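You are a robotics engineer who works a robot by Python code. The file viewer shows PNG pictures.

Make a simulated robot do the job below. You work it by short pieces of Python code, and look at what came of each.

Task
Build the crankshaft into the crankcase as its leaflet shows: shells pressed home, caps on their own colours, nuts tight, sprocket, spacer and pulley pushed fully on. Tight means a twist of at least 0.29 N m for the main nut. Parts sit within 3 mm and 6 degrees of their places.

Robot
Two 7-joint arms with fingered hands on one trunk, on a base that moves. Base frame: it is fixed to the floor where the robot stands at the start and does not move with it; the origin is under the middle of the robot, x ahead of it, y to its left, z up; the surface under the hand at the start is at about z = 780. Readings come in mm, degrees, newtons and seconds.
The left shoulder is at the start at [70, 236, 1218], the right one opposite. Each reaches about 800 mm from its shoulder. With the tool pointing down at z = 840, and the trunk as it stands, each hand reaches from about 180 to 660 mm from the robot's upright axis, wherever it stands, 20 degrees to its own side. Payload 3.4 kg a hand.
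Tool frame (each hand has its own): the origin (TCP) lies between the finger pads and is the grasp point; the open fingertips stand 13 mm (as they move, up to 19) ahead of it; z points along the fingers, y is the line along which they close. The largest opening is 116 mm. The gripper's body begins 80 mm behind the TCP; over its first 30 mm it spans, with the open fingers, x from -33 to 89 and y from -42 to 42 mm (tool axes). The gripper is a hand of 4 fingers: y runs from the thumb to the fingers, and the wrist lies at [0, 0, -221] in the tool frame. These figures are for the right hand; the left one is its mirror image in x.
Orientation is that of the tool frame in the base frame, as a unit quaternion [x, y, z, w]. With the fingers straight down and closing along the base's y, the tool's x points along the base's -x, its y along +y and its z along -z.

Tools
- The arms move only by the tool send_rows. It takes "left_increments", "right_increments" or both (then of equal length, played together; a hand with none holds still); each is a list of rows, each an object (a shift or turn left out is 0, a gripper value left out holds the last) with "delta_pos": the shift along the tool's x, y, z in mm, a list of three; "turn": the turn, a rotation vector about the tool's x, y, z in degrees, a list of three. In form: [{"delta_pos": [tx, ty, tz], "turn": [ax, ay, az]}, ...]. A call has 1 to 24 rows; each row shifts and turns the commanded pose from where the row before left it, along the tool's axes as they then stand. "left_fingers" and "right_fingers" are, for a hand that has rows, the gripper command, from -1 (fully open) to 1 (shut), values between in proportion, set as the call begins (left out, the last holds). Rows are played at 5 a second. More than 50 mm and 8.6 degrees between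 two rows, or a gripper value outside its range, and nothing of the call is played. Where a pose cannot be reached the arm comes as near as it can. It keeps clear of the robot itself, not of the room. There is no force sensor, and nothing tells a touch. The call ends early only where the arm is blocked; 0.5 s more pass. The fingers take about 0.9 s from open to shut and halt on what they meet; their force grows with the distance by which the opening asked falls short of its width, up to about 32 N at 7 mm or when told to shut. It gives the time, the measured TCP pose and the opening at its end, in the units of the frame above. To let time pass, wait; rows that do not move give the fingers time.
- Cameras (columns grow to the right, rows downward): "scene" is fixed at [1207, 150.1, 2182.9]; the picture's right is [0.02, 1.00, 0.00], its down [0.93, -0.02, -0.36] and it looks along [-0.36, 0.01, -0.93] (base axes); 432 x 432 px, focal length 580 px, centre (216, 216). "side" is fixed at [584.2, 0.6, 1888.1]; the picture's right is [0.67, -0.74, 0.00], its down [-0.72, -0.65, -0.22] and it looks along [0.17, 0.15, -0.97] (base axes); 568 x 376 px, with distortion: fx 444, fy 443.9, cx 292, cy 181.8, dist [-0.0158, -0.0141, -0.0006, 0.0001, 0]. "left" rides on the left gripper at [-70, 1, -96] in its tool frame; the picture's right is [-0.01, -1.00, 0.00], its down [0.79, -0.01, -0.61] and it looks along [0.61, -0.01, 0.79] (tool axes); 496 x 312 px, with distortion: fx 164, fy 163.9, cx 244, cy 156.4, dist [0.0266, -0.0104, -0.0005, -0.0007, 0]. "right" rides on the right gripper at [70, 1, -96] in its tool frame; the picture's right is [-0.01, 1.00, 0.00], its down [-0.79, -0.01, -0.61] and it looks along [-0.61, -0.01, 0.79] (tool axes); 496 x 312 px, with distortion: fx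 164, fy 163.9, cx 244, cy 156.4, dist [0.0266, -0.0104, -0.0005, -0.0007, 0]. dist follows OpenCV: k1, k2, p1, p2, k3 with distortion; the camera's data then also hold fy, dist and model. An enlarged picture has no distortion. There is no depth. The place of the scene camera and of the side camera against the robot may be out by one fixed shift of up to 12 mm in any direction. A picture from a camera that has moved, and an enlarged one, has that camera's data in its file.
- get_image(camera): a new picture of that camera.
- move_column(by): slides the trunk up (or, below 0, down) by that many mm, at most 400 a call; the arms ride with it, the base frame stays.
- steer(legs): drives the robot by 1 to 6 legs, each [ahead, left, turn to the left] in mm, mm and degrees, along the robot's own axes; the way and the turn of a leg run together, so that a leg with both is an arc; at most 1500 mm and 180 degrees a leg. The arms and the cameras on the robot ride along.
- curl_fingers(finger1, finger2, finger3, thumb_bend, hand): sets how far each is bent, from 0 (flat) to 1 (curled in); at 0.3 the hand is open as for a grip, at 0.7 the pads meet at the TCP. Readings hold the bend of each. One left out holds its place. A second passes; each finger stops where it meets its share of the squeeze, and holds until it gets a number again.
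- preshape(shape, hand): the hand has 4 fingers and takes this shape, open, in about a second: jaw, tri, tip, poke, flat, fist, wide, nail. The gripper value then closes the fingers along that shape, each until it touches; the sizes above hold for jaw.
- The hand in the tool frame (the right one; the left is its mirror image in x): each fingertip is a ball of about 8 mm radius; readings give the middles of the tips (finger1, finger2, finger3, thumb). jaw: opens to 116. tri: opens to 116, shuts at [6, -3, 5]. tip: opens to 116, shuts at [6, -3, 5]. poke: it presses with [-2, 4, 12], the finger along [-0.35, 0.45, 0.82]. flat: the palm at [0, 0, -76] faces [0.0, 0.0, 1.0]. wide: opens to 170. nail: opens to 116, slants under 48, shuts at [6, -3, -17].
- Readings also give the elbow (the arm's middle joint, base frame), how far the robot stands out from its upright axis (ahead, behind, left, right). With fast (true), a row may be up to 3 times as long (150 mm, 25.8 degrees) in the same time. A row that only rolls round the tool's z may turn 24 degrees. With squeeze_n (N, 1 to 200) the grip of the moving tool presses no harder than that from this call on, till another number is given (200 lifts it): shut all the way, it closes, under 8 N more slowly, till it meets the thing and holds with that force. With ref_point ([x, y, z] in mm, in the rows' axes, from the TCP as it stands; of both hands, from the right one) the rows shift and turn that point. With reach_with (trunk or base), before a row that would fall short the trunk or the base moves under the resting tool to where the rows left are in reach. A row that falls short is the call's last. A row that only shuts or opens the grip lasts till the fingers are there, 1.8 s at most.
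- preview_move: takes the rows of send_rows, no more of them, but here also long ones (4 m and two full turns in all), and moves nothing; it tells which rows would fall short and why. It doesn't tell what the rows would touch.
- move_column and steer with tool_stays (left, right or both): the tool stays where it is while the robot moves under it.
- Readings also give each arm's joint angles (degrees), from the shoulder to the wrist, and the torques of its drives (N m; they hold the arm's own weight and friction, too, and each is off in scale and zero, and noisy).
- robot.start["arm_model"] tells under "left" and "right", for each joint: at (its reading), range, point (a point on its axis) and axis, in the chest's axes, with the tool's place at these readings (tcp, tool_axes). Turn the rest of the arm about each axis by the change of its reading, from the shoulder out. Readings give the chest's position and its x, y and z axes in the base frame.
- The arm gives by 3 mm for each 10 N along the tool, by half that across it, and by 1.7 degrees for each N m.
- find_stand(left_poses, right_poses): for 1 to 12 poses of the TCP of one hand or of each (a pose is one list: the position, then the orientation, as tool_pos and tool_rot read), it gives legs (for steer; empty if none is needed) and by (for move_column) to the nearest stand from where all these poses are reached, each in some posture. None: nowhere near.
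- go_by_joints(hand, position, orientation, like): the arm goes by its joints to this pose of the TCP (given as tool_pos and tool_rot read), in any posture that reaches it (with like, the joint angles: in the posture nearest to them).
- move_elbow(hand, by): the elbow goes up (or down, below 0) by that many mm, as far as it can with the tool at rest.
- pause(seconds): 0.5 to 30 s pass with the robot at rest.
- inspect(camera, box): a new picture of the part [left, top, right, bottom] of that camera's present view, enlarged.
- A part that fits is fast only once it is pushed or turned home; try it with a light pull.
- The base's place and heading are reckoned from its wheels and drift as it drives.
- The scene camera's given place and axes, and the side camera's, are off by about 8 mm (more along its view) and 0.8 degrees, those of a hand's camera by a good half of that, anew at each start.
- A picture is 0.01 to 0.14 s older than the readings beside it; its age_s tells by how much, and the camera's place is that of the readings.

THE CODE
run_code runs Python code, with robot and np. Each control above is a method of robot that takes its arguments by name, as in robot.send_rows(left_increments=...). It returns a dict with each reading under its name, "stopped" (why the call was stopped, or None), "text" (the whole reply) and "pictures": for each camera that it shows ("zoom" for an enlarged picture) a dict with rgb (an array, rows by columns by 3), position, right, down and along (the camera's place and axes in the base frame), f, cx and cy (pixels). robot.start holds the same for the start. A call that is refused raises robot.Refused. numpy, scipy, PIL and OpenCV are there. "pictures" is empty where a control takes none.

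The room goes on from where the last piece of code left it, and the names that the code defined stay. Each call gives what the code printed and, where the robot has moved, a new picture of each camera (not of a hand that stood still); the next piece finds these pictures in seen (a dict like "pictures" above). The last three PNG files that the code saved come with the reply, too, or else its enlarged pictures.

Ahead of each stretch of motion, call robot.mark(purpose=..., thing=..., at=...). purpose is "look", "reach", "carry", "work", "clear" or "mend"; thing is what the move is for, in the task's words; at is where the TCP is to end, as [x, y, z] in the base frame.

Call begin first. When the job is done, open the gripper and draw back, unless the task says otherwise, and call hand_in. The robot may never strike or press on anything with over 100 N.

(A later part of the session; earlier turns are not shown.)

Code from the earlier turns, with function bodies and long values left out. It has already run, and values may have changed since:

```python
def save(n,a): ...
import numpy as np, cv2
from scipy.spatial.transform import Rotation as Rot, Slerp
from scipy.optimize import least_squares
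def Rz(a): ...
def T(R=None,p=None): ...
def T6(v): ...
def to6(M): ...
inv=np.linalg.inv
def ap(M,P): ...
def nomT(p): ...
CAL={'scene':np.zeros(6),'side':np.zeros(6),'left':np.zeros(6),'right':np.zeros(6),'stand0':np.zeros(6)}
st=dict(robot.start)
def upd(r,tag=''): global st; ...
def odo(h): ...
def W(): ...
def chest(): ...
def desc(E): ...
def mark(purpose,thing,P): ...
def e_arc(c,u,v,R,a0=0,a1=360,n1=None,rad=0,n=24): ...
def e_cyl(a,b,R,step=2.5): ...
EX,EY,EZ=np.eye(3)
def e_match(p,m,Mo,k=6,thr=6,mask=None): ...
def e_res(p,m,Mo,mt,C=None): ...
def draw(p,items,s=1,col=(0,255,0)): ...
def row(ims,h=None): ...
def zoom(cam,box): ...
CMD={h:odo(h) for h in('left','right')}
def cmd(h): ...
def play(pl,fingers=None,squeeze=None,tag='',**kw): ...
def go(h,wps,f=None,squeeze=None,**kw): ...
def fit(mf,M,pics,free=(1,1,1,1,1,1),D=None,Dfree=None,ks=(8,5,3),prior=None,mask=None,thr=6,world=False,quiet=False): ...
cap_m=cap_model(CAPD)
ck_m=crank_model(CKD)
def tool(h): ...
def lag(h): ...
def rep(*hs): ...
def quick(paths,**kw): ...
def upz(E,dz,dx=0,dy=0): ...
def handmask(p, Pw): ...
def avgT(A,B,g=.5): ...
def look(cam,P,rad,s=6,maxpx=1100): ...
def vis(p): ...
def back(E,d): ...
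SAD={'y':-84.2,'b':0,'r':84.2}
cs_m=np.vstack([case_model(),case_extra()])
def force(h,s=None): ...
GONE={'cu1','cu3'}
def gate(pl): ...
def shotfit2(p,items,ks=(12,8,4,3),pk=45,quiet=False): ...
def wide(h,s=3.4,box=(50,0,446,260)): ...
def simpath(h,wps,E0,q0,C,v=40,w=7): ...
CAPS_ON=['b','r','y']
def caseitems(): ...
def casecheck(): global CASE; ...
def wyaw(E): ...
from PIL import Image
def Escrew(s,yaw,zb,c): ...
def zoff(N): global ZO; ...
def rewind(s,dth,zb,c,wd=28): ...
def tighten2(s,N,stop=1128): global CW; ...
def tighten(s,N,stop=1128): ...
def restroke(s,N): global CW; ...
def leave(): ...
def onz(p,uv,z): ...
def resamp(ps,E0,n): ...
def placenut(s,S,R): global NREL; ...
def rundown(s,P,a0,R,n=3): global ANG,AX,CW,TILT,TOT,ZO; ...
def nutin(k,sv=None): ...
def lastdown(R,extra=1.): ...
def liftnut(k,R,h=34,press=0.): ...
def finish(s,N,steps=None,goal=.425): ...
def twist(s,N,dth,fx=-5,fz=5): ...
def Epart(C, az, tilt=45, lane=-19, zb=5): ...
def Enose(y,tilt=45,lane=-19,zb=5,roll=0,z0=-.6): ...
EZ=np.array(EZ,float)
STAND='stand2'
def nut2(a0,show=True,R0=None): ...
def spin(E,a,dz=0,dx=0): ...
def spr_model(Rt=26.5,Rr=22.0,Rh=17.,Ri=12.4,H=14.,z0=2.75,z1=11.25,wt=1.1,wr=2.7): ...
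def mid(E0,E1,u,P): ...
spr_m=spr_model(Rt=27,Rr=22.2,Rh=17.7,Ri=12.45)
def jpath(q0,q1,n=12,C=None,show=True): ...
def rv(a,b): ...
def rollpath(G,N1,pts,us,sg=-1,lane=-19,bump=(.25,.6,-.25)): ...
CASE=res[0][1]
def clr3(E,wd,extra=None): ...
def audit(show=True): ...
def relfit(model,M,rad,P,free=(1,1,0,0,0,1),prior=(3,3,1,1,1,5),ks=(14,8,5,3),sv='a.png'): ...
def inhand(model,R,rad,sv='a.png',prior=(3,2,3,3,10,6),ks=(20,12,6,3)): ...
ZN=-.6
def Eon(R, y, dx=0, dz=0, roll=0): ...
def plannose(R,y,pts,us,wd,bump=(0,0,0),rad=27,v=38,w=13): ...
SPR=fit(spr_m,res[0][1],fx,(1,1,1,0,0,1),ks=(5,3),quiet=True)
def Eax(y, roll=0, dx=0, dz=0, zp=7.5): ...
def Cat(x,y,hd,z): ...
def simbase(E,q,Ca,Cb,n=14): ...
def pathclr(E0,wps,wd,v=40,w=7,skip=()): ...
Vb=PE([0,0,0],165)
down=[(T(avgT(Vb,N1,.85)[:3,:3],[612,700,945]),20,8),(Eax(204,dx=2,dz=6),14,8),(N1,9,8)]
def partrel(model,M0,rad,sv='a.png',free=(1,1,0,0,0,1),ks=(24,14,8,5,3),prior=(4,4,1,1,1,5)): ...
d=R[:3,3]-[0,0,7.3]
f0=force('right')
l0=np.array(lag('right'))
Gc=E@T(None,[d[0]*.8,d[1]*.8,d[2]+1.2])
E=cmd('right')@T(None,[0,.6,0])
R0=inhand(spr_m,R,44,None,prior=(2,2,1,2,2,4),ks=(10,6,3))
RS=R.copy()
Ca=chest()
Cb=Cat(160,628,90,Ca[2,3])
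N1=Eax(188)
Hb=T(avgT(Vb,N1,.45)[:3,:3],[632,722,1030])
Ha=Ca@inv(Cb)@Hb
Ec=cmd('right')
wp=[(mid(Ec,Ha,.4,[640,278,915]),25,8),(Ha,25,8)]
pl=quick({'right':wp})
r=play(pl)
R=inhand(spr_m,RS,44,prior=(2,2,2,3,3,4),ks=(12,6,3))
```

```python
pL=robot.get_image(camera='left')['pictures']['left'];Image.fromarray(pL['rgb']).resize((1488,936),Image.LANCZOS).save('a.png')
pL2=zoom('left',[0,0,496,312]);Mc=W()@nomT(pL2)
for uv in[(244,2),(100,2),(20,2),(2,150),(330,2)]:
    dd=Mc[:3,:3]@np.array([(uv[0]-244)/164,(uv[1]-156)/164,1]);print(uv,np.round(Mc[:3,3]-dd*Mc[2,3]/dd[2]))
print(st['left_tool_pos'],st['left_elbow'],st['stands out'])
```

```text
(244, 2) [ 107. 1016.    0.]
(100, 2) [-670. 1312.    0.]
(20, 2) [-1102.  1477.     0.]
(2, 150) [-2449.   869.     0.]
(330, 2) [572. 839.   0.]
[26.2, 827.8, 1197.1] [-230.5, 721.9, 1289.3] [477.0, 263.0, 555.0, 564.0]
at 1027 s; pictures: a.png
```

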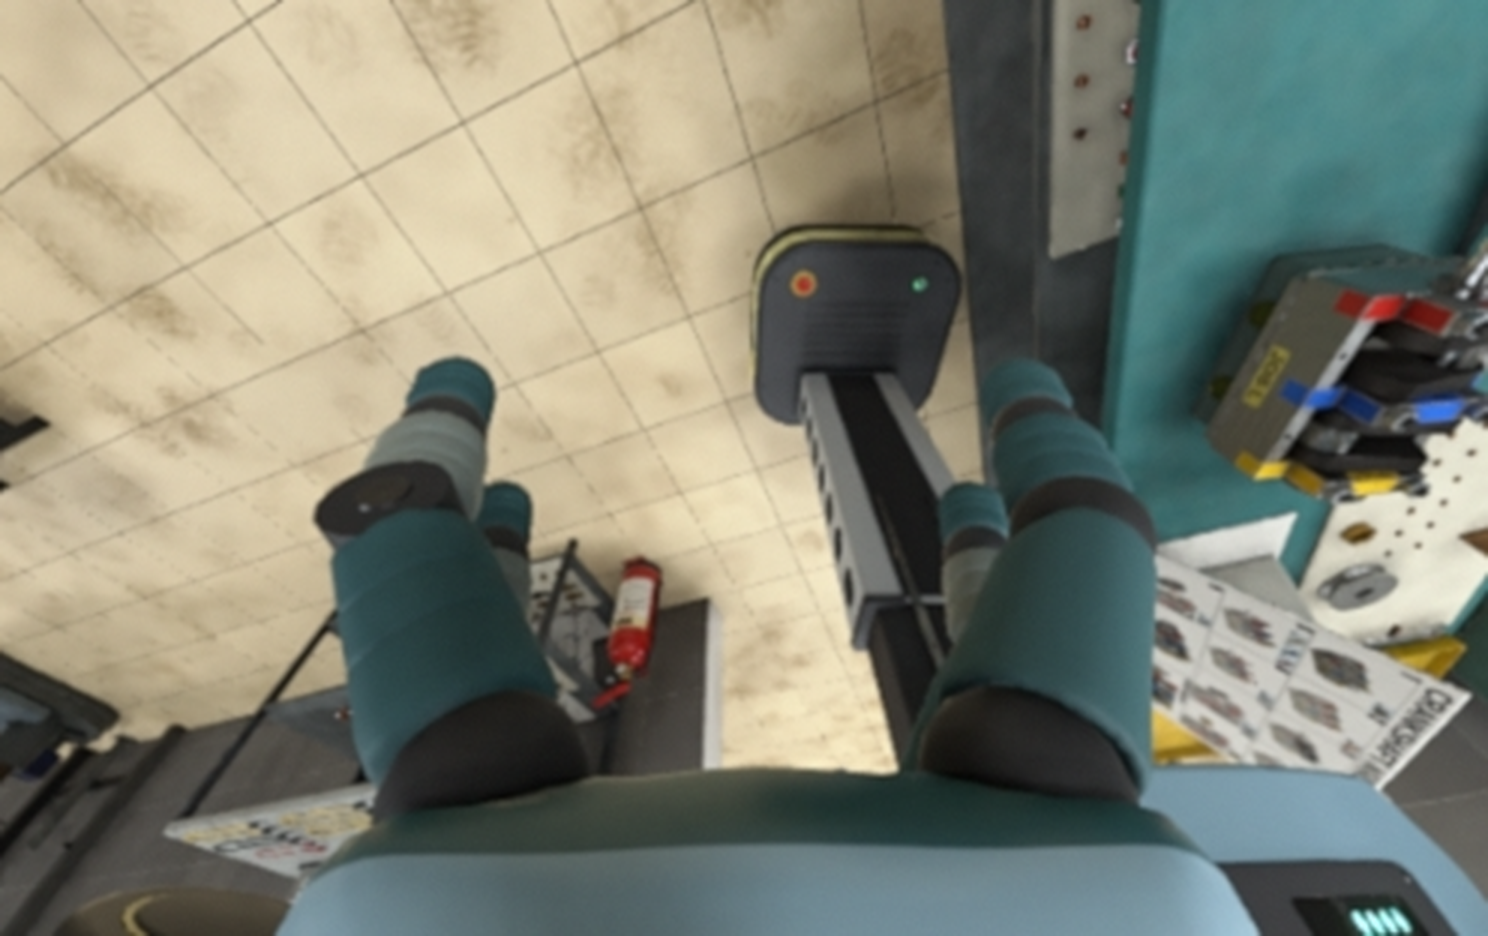

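```python
def drive(Cb,name):
    global STAND
    x,y,hd=st['robot x, y, heading'];Bo=T(Rz(hd),[x,y,0]);off=inv(Bo)@inv(W())@chest();Bt=inv(W())@Cb@inv(off)
    dth=(np.degrees(np.arctan2(Bt[1,0],Bt[0,0]))-hd+180)%360-180;d=Bt[:2,3]-[x,y];a=np.radians(dth)
    v=Rz(-(hd+dth/2))[:2,:2]@d/np.sinc(a/2/np.pi);leg=[float(v[0]),float(v[1]),float(dth)];print('leg',np.round(leg,1),'to',Bt[:2,3].round(1))
    rel={h:inv(Bo)@CMD[h] for h in CMD}
    r=upd(robot.steer(legs=[leg]),'steer');x,y,hd=st['robot x, y, heading'];print('at',x,y,hd,r['text'][:60].replace('\n',' '))
    CAL[name]=np.array(CAL[STAND],float).copy();STAND=name
    for h in CMD: CMD[h]=avgT(T(Rz(hd),[x,y,0])@rel[h],odo(h),.6)
    return r
r=drive(Cb,'stand3');rep('right');assert not r.get('stopped');casecheck();R=inhand(spr_m,RS,44,None,prior=(2,2,2,3,3,4),ks=(12,6,3))
P=wide('right');shotfit2(P,caseitems(),pk=0,ks=(24,14,8,4,3));print(desc(vis(P)),desc(tool('right')));save('a.png',draw(P,caseitems()))
```

```text
leg [252.6  43.8  21.4] to [151.  627.4]
at 149.3 618.6 90.4 clock: 1030.0 left_tool_pos: [-130.8, 1001.9, 1196.5] left_t
right [ 628.85  718.35 1031.35] yaw 164.9 tilt 40.7 az -105 w 33.9 q [ 60 118 -94 120 -82  96 105] elbow [ 652.  603. 1367.] leaf 550 lag [-0.39  1.14 -0.74 -0.05  0.09  0.06] t 1030.0 cz 1318.2
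case moved [-0.01  0.01 -0.  ]
in tool [0.2 0.3 4.9] axis [-0.    0.01 -1.  ] pitch -0.2 n 40
shot [ 0.19 -0.34  2.63  0.3   0.07 -0.  ] 209 0.3 pegs [] []
[ 628.7   716.46 1029.48] yaw 165.0 tilt 40.8 az -105 [ 628.85  718.35 1031.35] yaw 164.9 tilt 40.7 az -105
at 1030 s; pictures: scene, right, left, side, a.png
```

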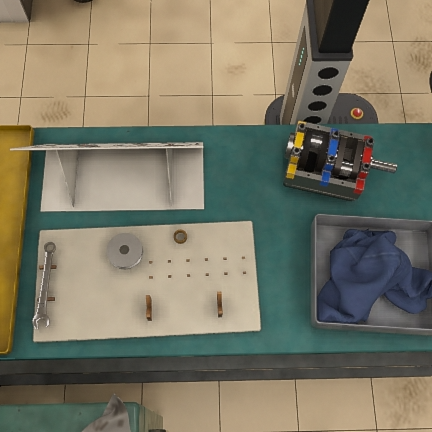

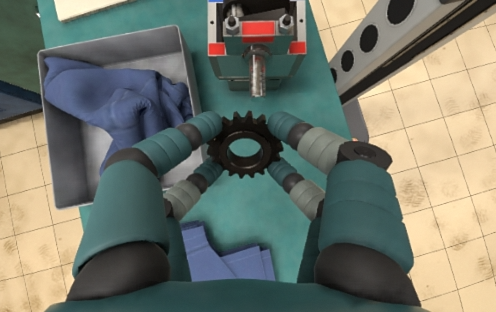

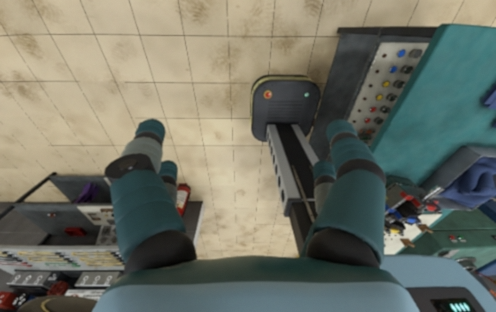

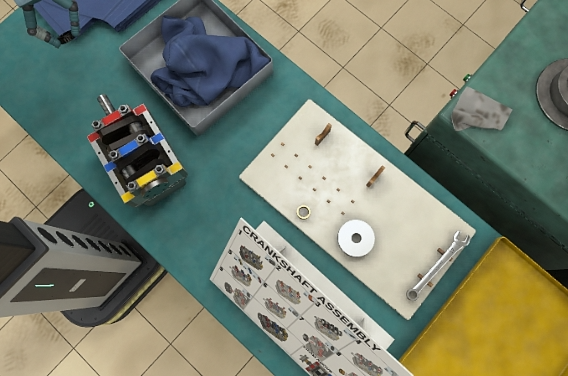

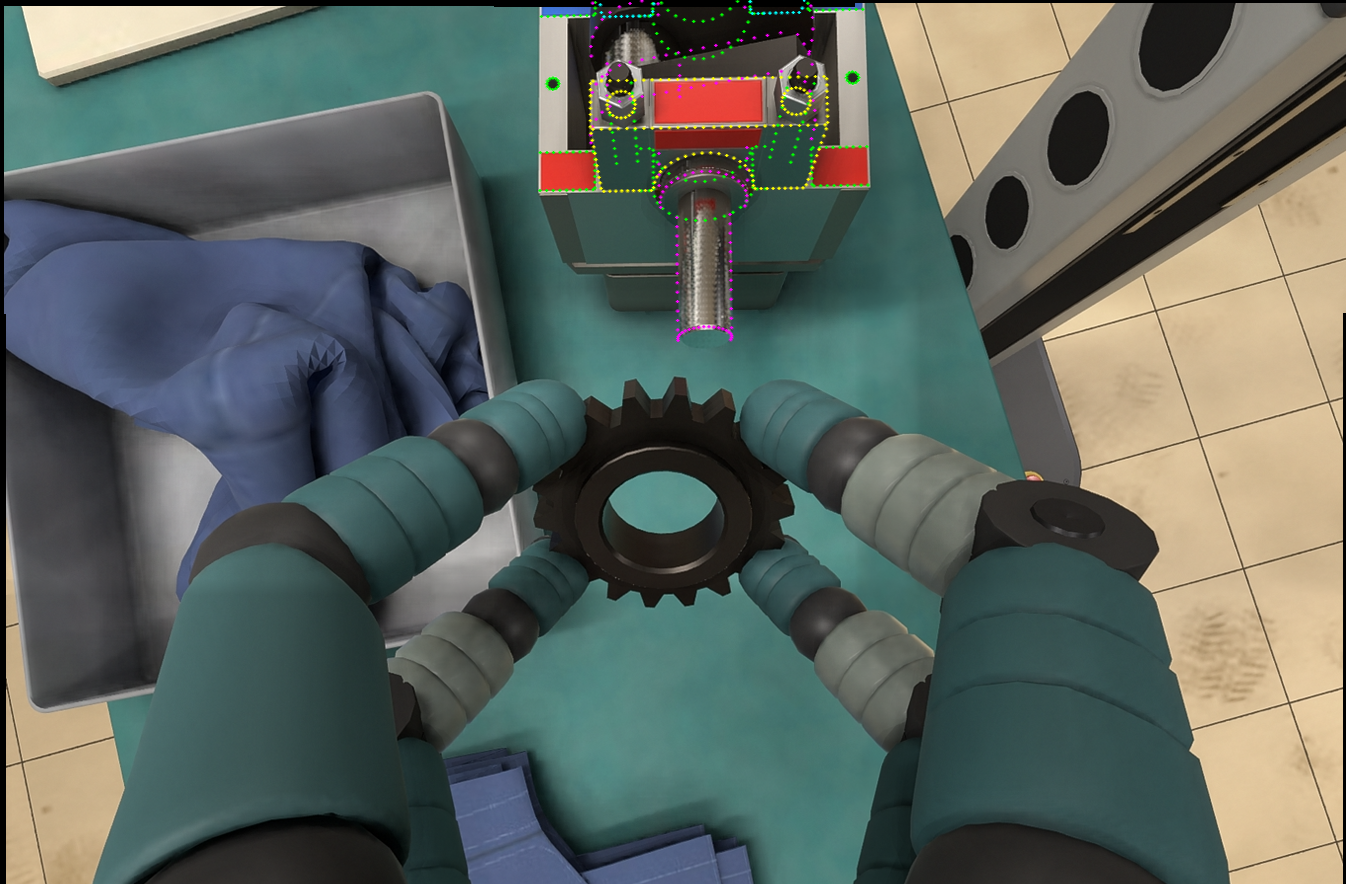

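```python
CAL['stand3'][1]-=1.5;K=audit(False)
def nose_model(L=161.7,ch=1.2): return np.vstack([e_cyl([0,102,0],[0,L-ch-1,0],12.),e_arc([0,L-ch,0],EX,EZ,12.,n1=EY,rad=1,n=36),e_arc([0,L,0],EX,EZ,12-ch,n1=EY,n=36)])
fx=[look(c,ap(CASE,[[0,95,0],[0,165,0]]),24) for c in('scene','side')];NS=fit(nose_model(),CASE@T(None,[0,-.7,-.6]),fx,(1,1,1,0,0,0),ks=(8,5,3),quiet=True);print('nose',to6(inv(CASE)@NS)[:3].round(2))
save('b.png',row([draw(f,[(nose_model(),NS)],2) for f in fx],600))
N1=Eax(182,zp=5);wp=[(T(avgT(Vb,N1,.85)[:3,:3],[612,700,945]),20,8),(Eax(200,dx=1,dz=6,zp=5),14,8),(N1,8,8)]
pl=quick({'right':wp});print([list(clr3(e,32).items())[0] for e in pl['right'][::2]]);assert gate(pl)
r=play(pl);rep('right');assert not r.get('stopped');R=inhand(spr_m,RS,44,prior=(2,2,2,3,3,4),ks=(12,6,3))
```

```text
case moved [0. 0. 0.]
crank [-0.    0.57 -0.6  -0.   -0.11  0.  ]
cap y [-0.46  0.22 -0.54 -0.67]; cap b [-0.41 -0.21 -0.41 -0.07]; cap r [ 0.44 -0.85 -0.19 -0.  ]; 
b+ z 35.5 turned -7.0; b- z 35.7 turned 0.6; y- z 35.7 turned 1.5; y+ z 35.3 turned 1.0; r- z 35.8 turned 0.5; r+ z 35.7 turned 0.9; [545.8 474.9 900.1] -15.0
nose [-0.06  1.16 -0.66]
right 13 rows; min leaf 551 max err 0.0 end [  37   61 -111   62  -64  107   95] [ 622.  771. 1187.] margin [103  32  36  26  83   6  65]
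[('nose', 132.6), ('nose', 103.4), ('nose', 74.6), ('nose', 53.1), ('nose', 35.6), ('nose', 24.1), ('nose', 19.8)]
right [592.54 655.04 899.4 ] yaw 164.6 tilt 89.9 az -105 w 33.9 q [  35   62 -109   64  -65  107   95] elbow [ 622.  772. 1191.] leaf 574 lag [-0.08  1.34  0.91 -0.3  -0.06  0.16] t 1033.3 cz 1317.0
in tool [ 0.2 -0.3  5.3] axis [-0.03  0.01 -1.  ] pitch -1.9 n 45
at 1033 s; pictures: scene, right, side, b.png, a.png
```

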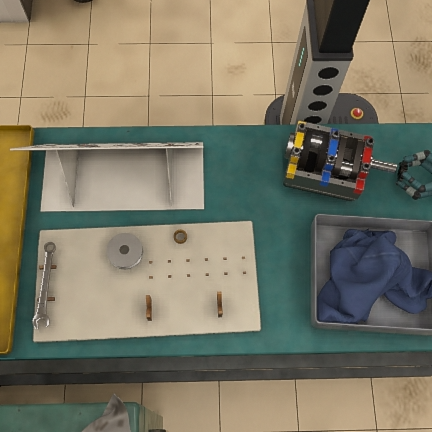

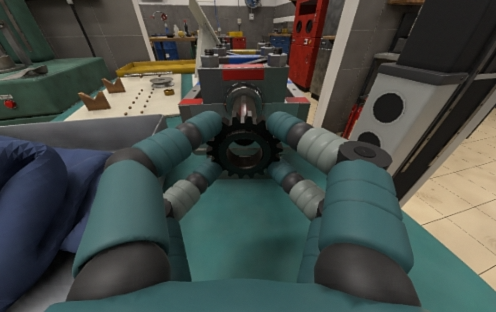

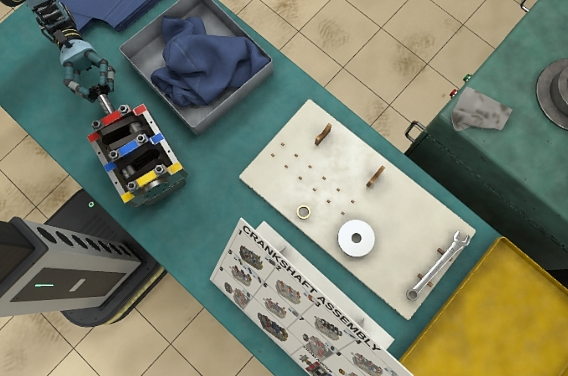

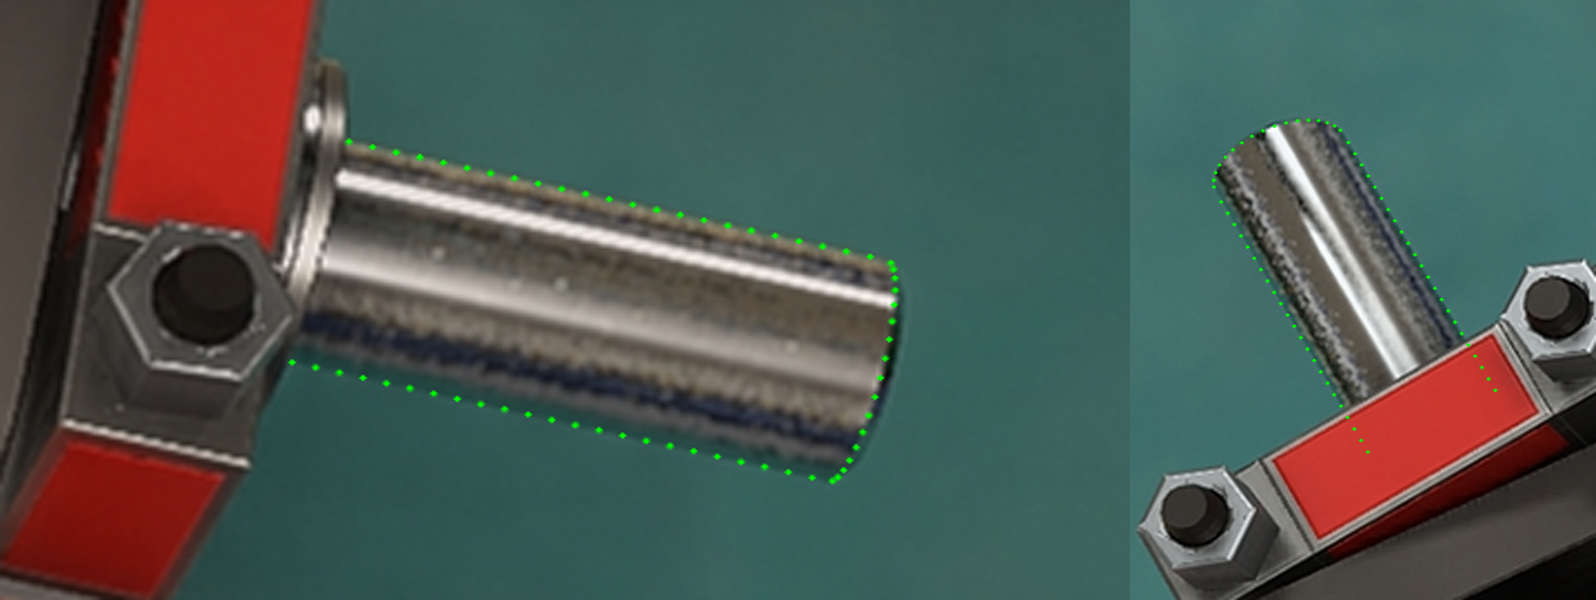

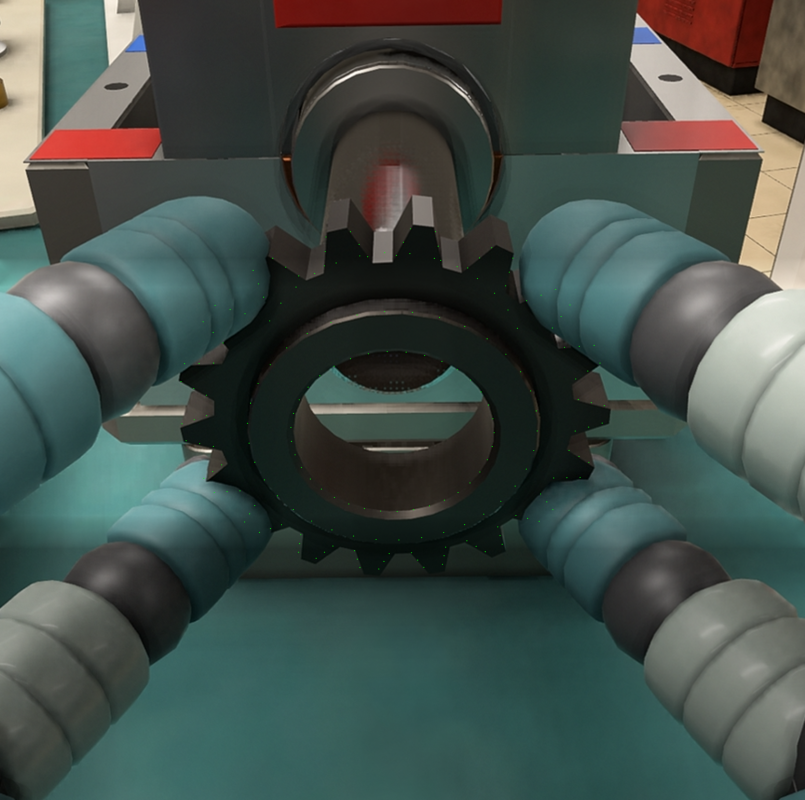

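```python
KY=.57
def caseitems(): return [(cs_m,CASE),(ck_m,CASE@T(None,[0,KY,-.6]))]+[(cap_m,CASE@T(None,[0,SAD[j],0])) for j in CAPS_ON]
def gain(p,g):
    p=dict(p);p['rgb']=np.clip(255*(np.clip(p['rgb'],0,255)/255.)**g,0,255).astype(p['rgb'].dtype);return p
def partmeas(model,R,rad,show=True,ks=(10,6,4,3),prior=(2,2,2,3,3,5),cams=('scene','side'),g=.55):
    P=wide('right');shotfit2(P,caseitems(),pk=0,quiet=True);E=vis(P);M=E@R
    q=look('right',M[:3,3],rad);q['shot']=P['shot'];V=[(gain(q,g),1.,1.)]+[(gain(look(c,M[:3,3],rad+8),g),2.2,.5) for c in cams];x=np.zeros(6)
    for k in ks:
        mt=[e_match(v,model,M@T6(x),max(1.5,k*kk),5,handmask if v is V[0][0] else None) for v,w_,kk in V]
        x=least_squares(lambda y:np.concatenate([e_res(v,model,M@T6(y),t)*w_ for (v,w_,kk),t in zip(V,mt)]+[y/np.array(prior)]),x,loss='cauchy',f_scale=max(1.2,k/3)).x
    M=M@T6(x);S=inv(CASE@T(None,[0,0,ZN]))@M;R=inv(E)@M
    print('part vs nose',S[:3,3].round(2),'axis x,z deg',np.degrees(S[[0,2],2]).round(1),'| in tool',R[:3,3].round(1),np.degrees(R[:2,2]).round(1),[len(t[0]) for t in mt],'F',force('right').round(1),'| vis-read',(E[:3,3]-tool('right')[:3,3]).round(1))
    if show: save('a.png',row([draw(v,[(model,M),(nose_model(),CASE@T(None,[0,KY+.6,ZN]))],2) for v,w_,kk in V],600))
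    return S,R,P
S,R,P=partmeas(spr_m,R,40)
```

```text
part vs nose [ -0.33 180.3   -0.76] axis x,z deg [ 0.1 -0.6] | in tool [-0.6 -0.2  5.9] [-1.   0.3] [127, 142, 129] F [ 2.9 -0.   1.1  0.  -0.  -0. ] | vis-read [ 0.9 -0.1 -0. ]
at 1033 s; pictures: a.png
```

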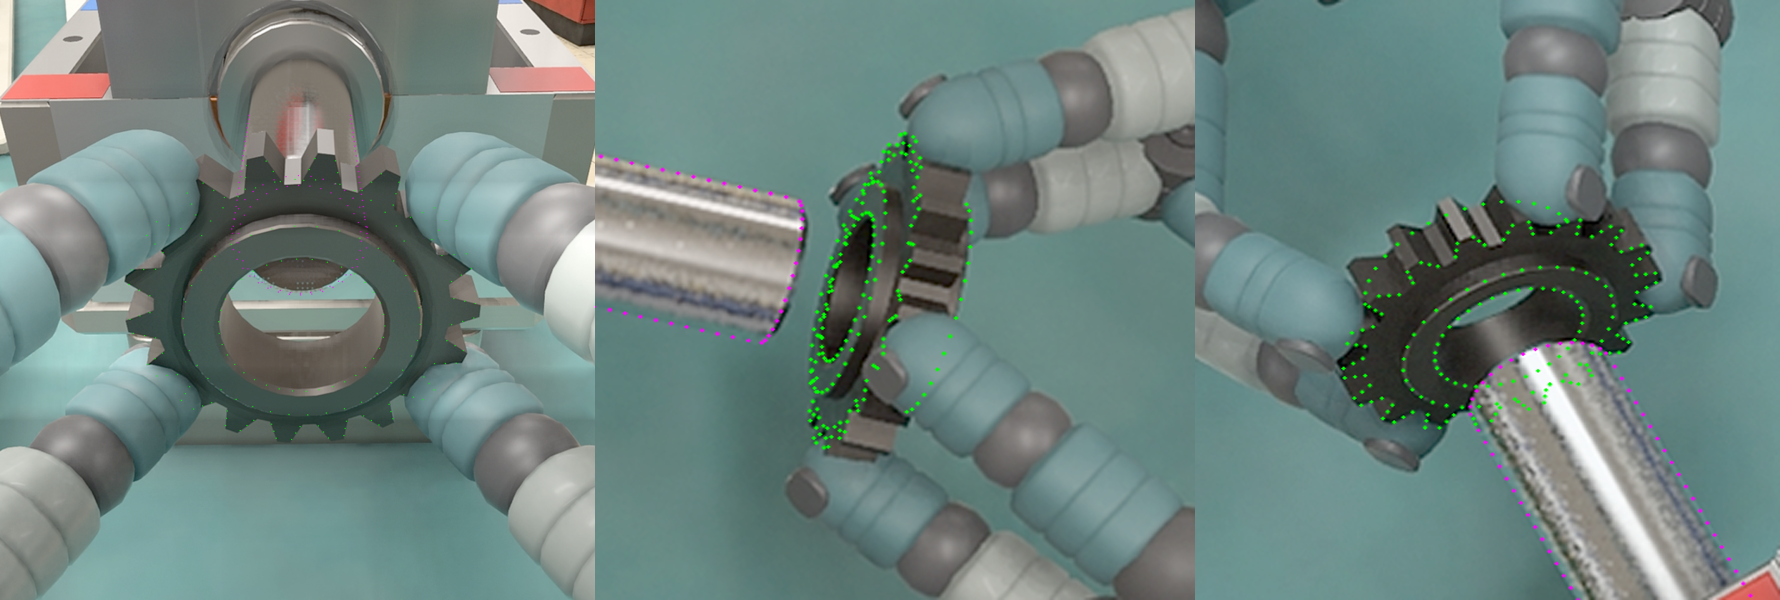

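```python
def feed(S,y,g=.85,v=3,gt=0.,**kw):
    So=CASE@T(None,[0,0,ZN]);a=S[:3,2]*np.sign(S[1,2]);Rc=Rot.from_rotvec(gt*Rot.from_matrix(rv(a,np.array([0,1.,0]))).as_rotvec()).as_matrix()
    D=So@T(None,[S[0,3]*(1-g),y,S[2,3]*(1-g)])@T(Rc)@T(None,-S[:3,3])@inv(So)
    return go('right',[D@cmd('right')],v=v,sm=.7,**kw)
F0=force('right').copy();feed(S,171.5,g=.9,gt=.7);S,R,P=partmeas(spr_m,R,40,show=False)
assert np.abs(S[[0,2],3]).max()<1.1
feed(S,160,g=.8,v=2.5);S,R,P=partmeas(spr_m,R,40)
```

```text
part vs nose [  0.22 174.15   1.22] axis x,z deg [-0.1  0.8] | in tool [-0.6 -0.2  5.9] [-0.3  0.4] [131, 69, 73] F [2.6 0.4 1.1 0.1 0.2 0. ] | vis-read [2.7 1.7 1.9]
Traceback (most recent call last):
  File "code409", line 6, in <module>
    assert np.abs(S[[0,2],3]).max()<1.1
           ^^^^^^^^^^^^^^^^^^^^^^^^^^^^
AssertionError
at 1035 s; pictures: scene, right, side, 7012_zoom.png, 7013_zoom.png, 7014_zoom.png
```

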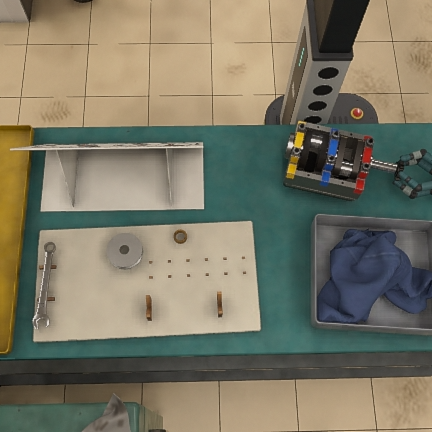

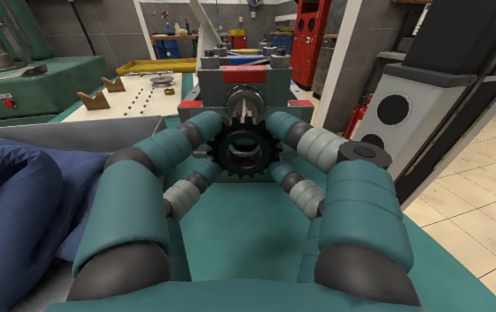

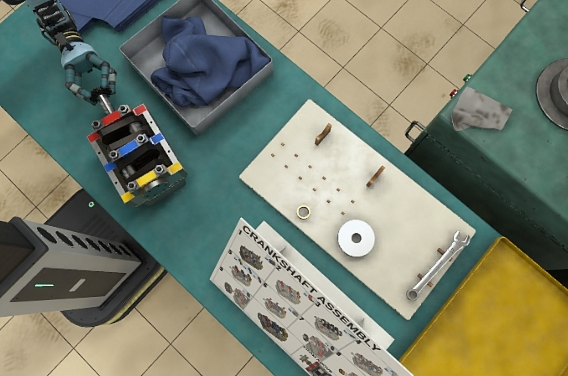

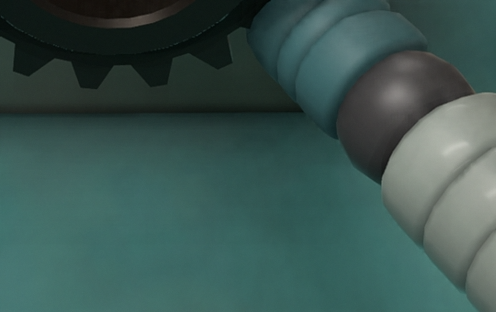

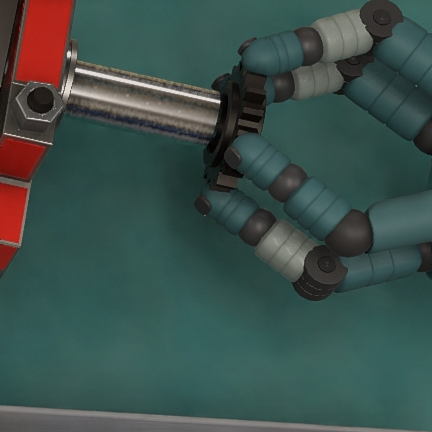

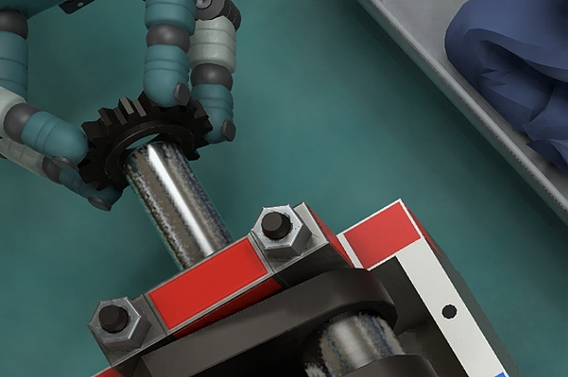

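```python
DL=T(None,[.9,-.1,0])
def partfix(model,R,rad,show=True,ks=(12,8,5,3),g=.55,free=(1,1,1,0,0,0)):
    global DL
    E=tool('right');M0=DL@E@R;V=[gain(look(c,M0[:3,3],rad+8),g) for c in('scene','side')];res=[]
    for dy in(0,-2.5,2.5):
        M=fit(model,T(None,CASE[:3,1]*dy)@M0,V,free,ks=ks,prior=[3,3,3,2,2,4],quiet=True);res.append((sum(len(e_match(v,model,M,1.5,5,None)[0]) for v in V),M))
    n,M=max(res,key=lambda r:r[0]);S=inv(CASE@T(None,[0,0,ZN]))@M;DL=T(None,M[:3,3]-(E@R)[:3,3])
    print('part vs nose',S[:3,3].round(2),'axis x,z deg',np.degrees(S[[0,2],2]).round(1),[r[0] for r in res],'F',(force('right')-F0).round(1),'| seen-read',DL[:3,3].round(1),'lag',np.array(lag('right'))[:3].round(1))
    if show: save('a.png',row([draw(v,[(model,M),(nose_model(),CASE@T(None,[0,KY+.6,ZN]))],2) for v in V],700))
    return S
S=partfix(spr_m,R,40)
```

```text
part vs nose [  0.56 172.09  -0.66] axis x,z deg [-0.4  0.2] [239, 226, 243] F [-0.3  0.5 -0.   0.   0.2  0. ] | seen-read [ 2.5 -0.3 -0. ] lag [-0.7  2.4  0.6]
at 1035 s; pictures: a.png
```

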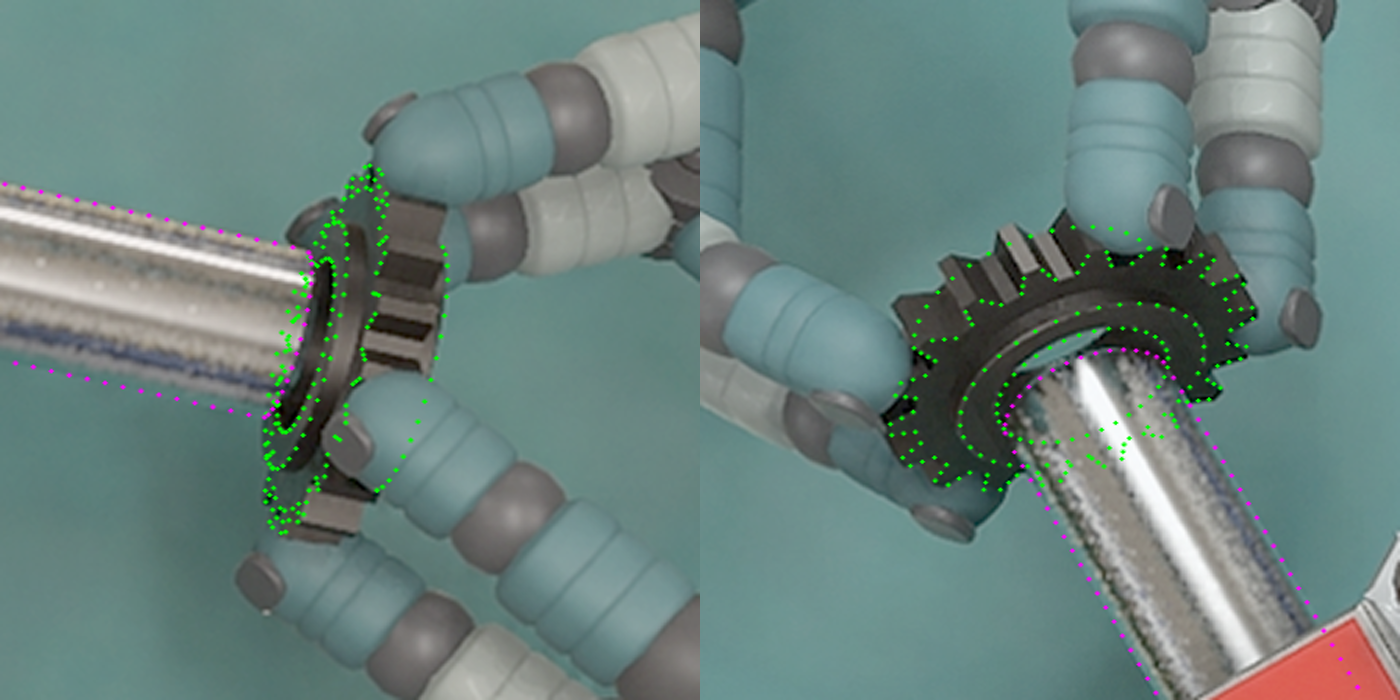

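```python
import inspect as _i
mark('carry','sprocket',Eax(108.3,zp=5.9)[:3,3])
feed(S,160,g=.8,v=2.5)
S=partfix(spr_m,R,40);rep('right')
```

```text
part vs nose [  0.4  160.06   0.68] axis x,z deg [-0.5  0. ] [238, 240, 151] F [-3.1 -0.9 -0.9 -0.1  0.6  0.1] | seen-read [ 1.7 -0.8  0.1] lag [-0.1  1.4 -0.1]
right [587.16 635.89 900.68] yaw 165.2 tilt 89.7 az -105 w 33.9 q [  34   64 -109   68  -66  104   97] elbow [ 629.  763. 1194.] leaf 555 lag [-0.08  1.45 -0.11  0.08  0.16  0.  ] t 1036.8 cz 1317.0
at 1037 s; pictures: scene, right, side, a.png
```

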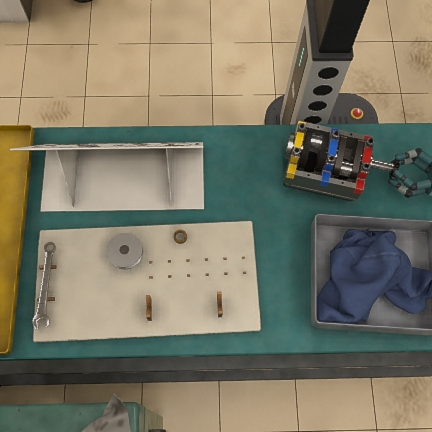

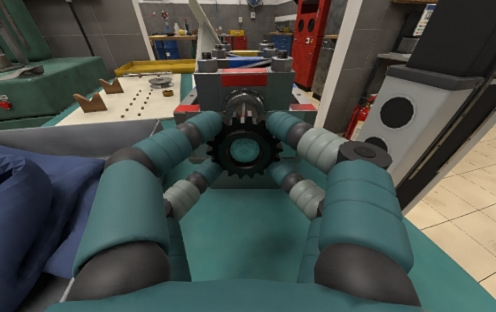

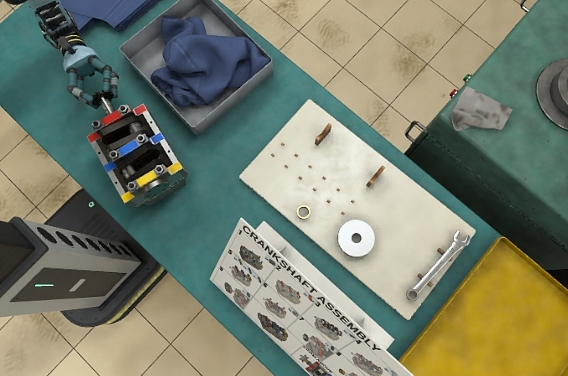

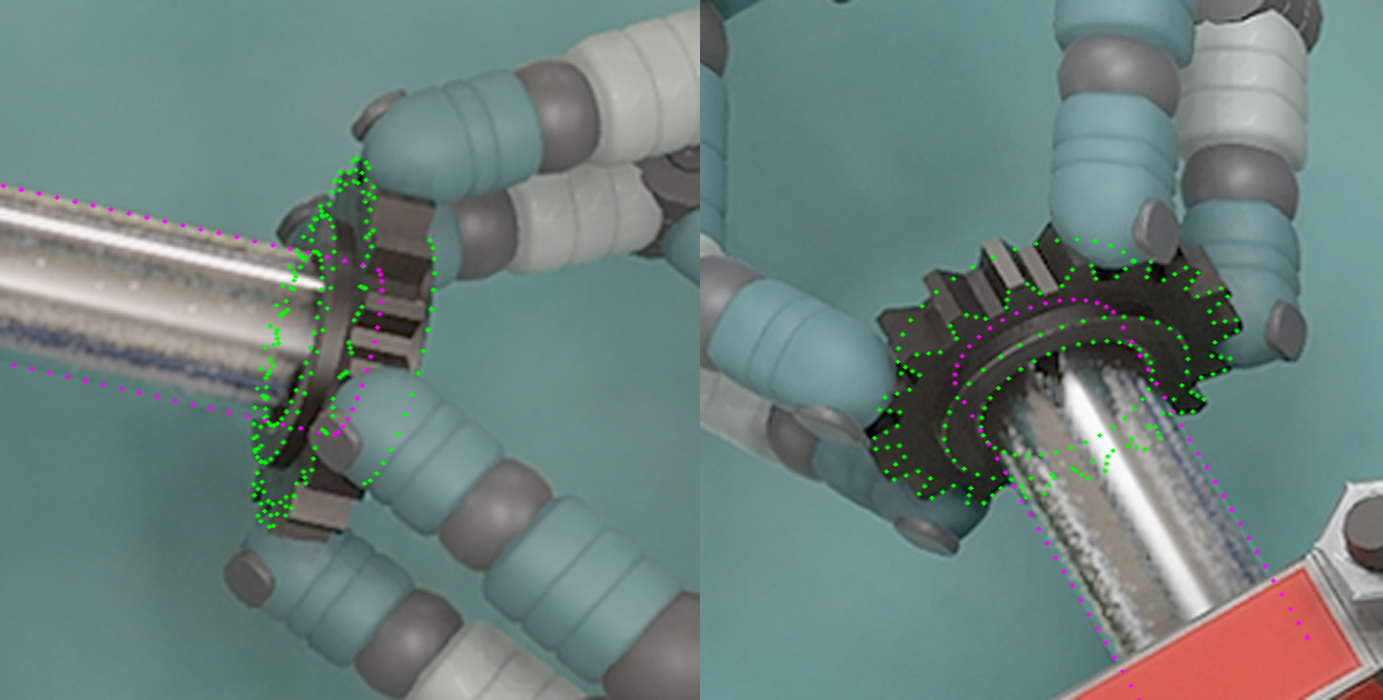

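```python
E=tool('right');M0=DL@E@R;V=[gain(look(c,M0[:3,3],48),.55) for c in('scene','side')]
res=[]
for dy in(-3,0,2,4,6,8):
    M=fit(spr_m,T(None,CASE[:3,1]*dy)@M0,V,(1,1,1,0,0,1),ks=(8,5,3),prior=[3,3,3,2,2,4],quiet=True);n=[len(e_match(v,spr_m,M,1.5,5,None)[0]) for v in V];res.append((sum(n),M));print(dy,n,(inv(CASE@T(None,[0,0,ZN]))@M)[:3,3].round(2))
n,M=max(res,key=lambda r:r[0])
save('a.png',row([draw(v,[],2) for v in V],800));save('b.png',row([draw(v,[(spr_m,M)],2) for v in V],800))
R2=inhand(spr_m,R,34,sv='c.png')
print(st['right_fingertips'] if 'right_fingertips' in st else [k for k in st if k.startswith('right')])
```

```text
-3 [84, 91] [  0.1  158.34   2.33]
0 [120, 125] [  0.16 160.26   0.29]
2 [122, 128] [  0.2  160.38   0.1 ]
4 [73, 74] [ -0.67 164.81  -2.27]
6 [82, 57] [  1.02 163.99   4.69]
8 [42, 57] [  0.36 168.96  -1.04]
in tool [-0.8 -0.1  6.6] axis [-0.03  0.01 -1.  ] pitch -1.8 n 37
[[19.1, 22.6, 3.9], [-19.1, 25.5, 4.5], [-18.5, -24.7, 4.2], [19.3, -20.8, 3.2]]
at 1037 s; pictures: a.png, b.png, c.png
```

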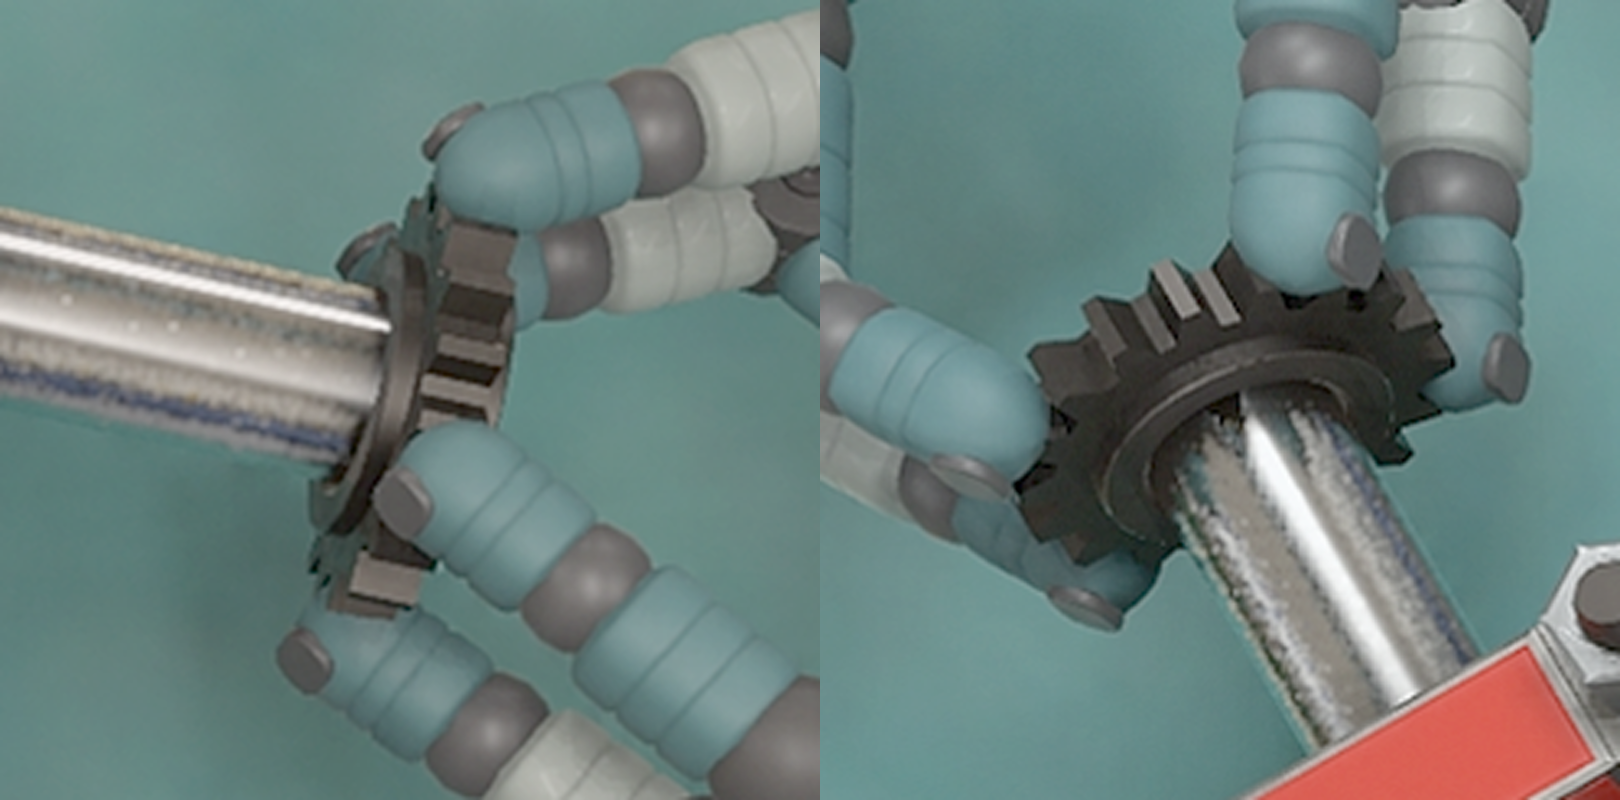

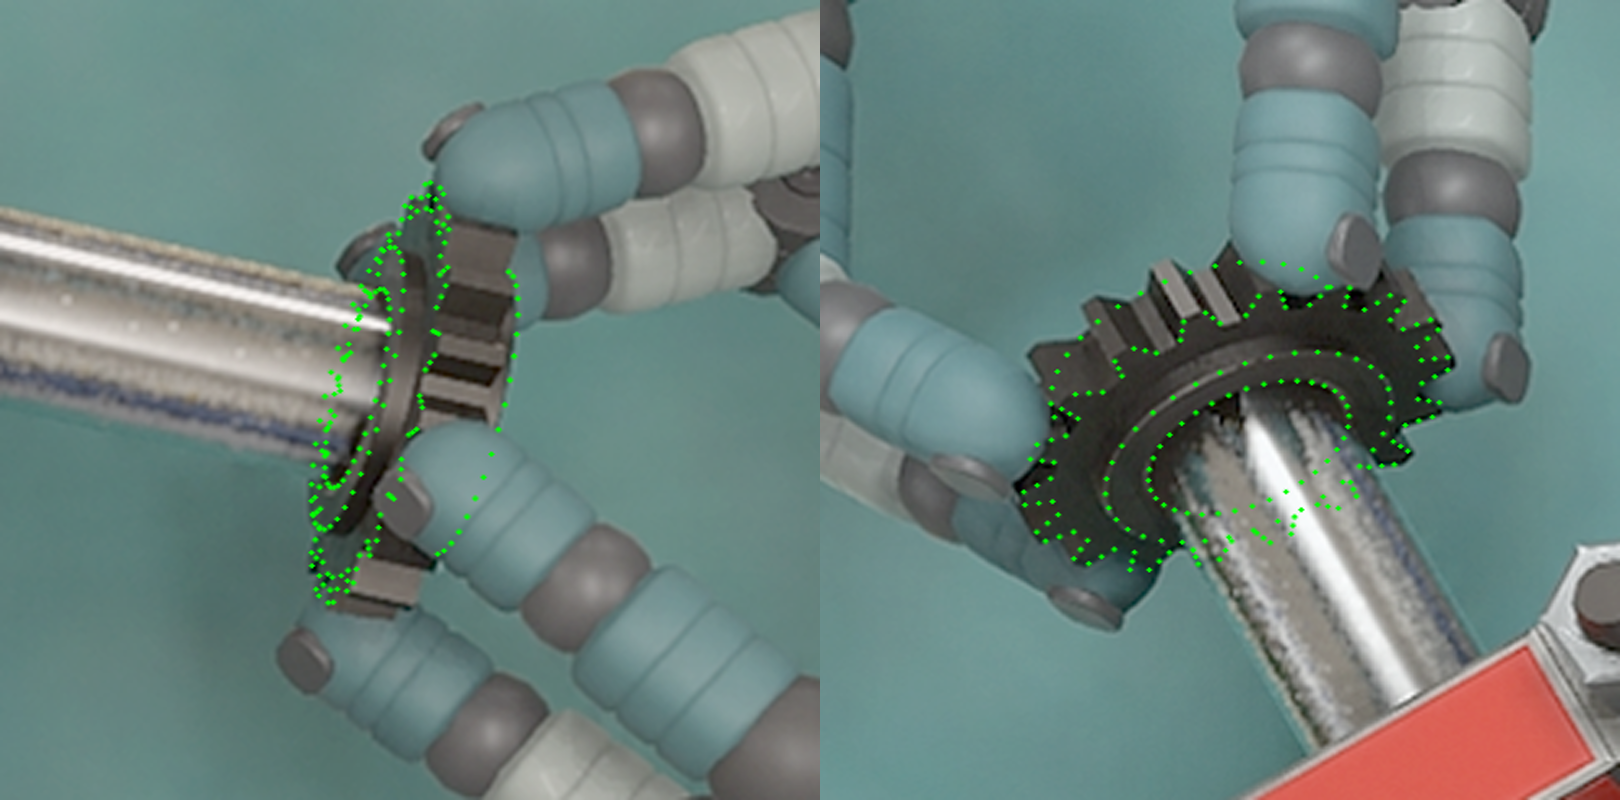

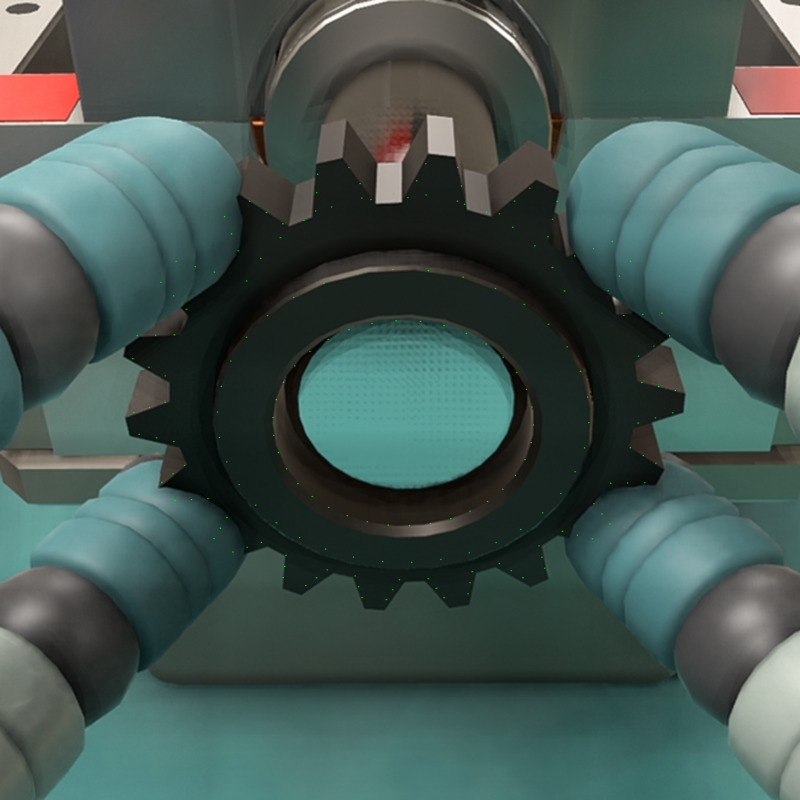

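```python
def slide(dy,dx=0,dz=0,v=4,**kw):
    return go('right',[T(None,CASE[:3,:3]@np.array([dx,dy,dz],float))@cmd('right')],v=v,sm=.7,**kw)
slide(-24,dz=.4,v=4)
S=partfix(spr_m,R,40);rep('right');print(st['right_fingertips'])
```

```text
part vs nose [  0.33 136.26   0.36] axis x,z deg [-0.4  0.1] [235, 219, 195] F [-2.1 -0.5  0.3 -0.  -0.1  0. ] | seen-read [ 2.3 -0.8  0. ] lag [-0.7  2.1 -0.2]
right [580.41 613.   900.42] yaw 165.0 tilt 89.7 az -105 w 33.9 q [  32   66 -110   72  -66  101   98] elbow [ 634.  753. 1199.] leaf 532 lag [-0.73  2.06 -0.24 -0.09  0.13  0.01] t 1038.9 cz 1317.0
[[19.1, 22.6, 3.9], [-19.1, 25.5, 4.5], [-18.5, -24.7, 4.2], [19.3, -20.8, 3.2]]
at 1039 s; pictures: scene, right, side, a.png
```

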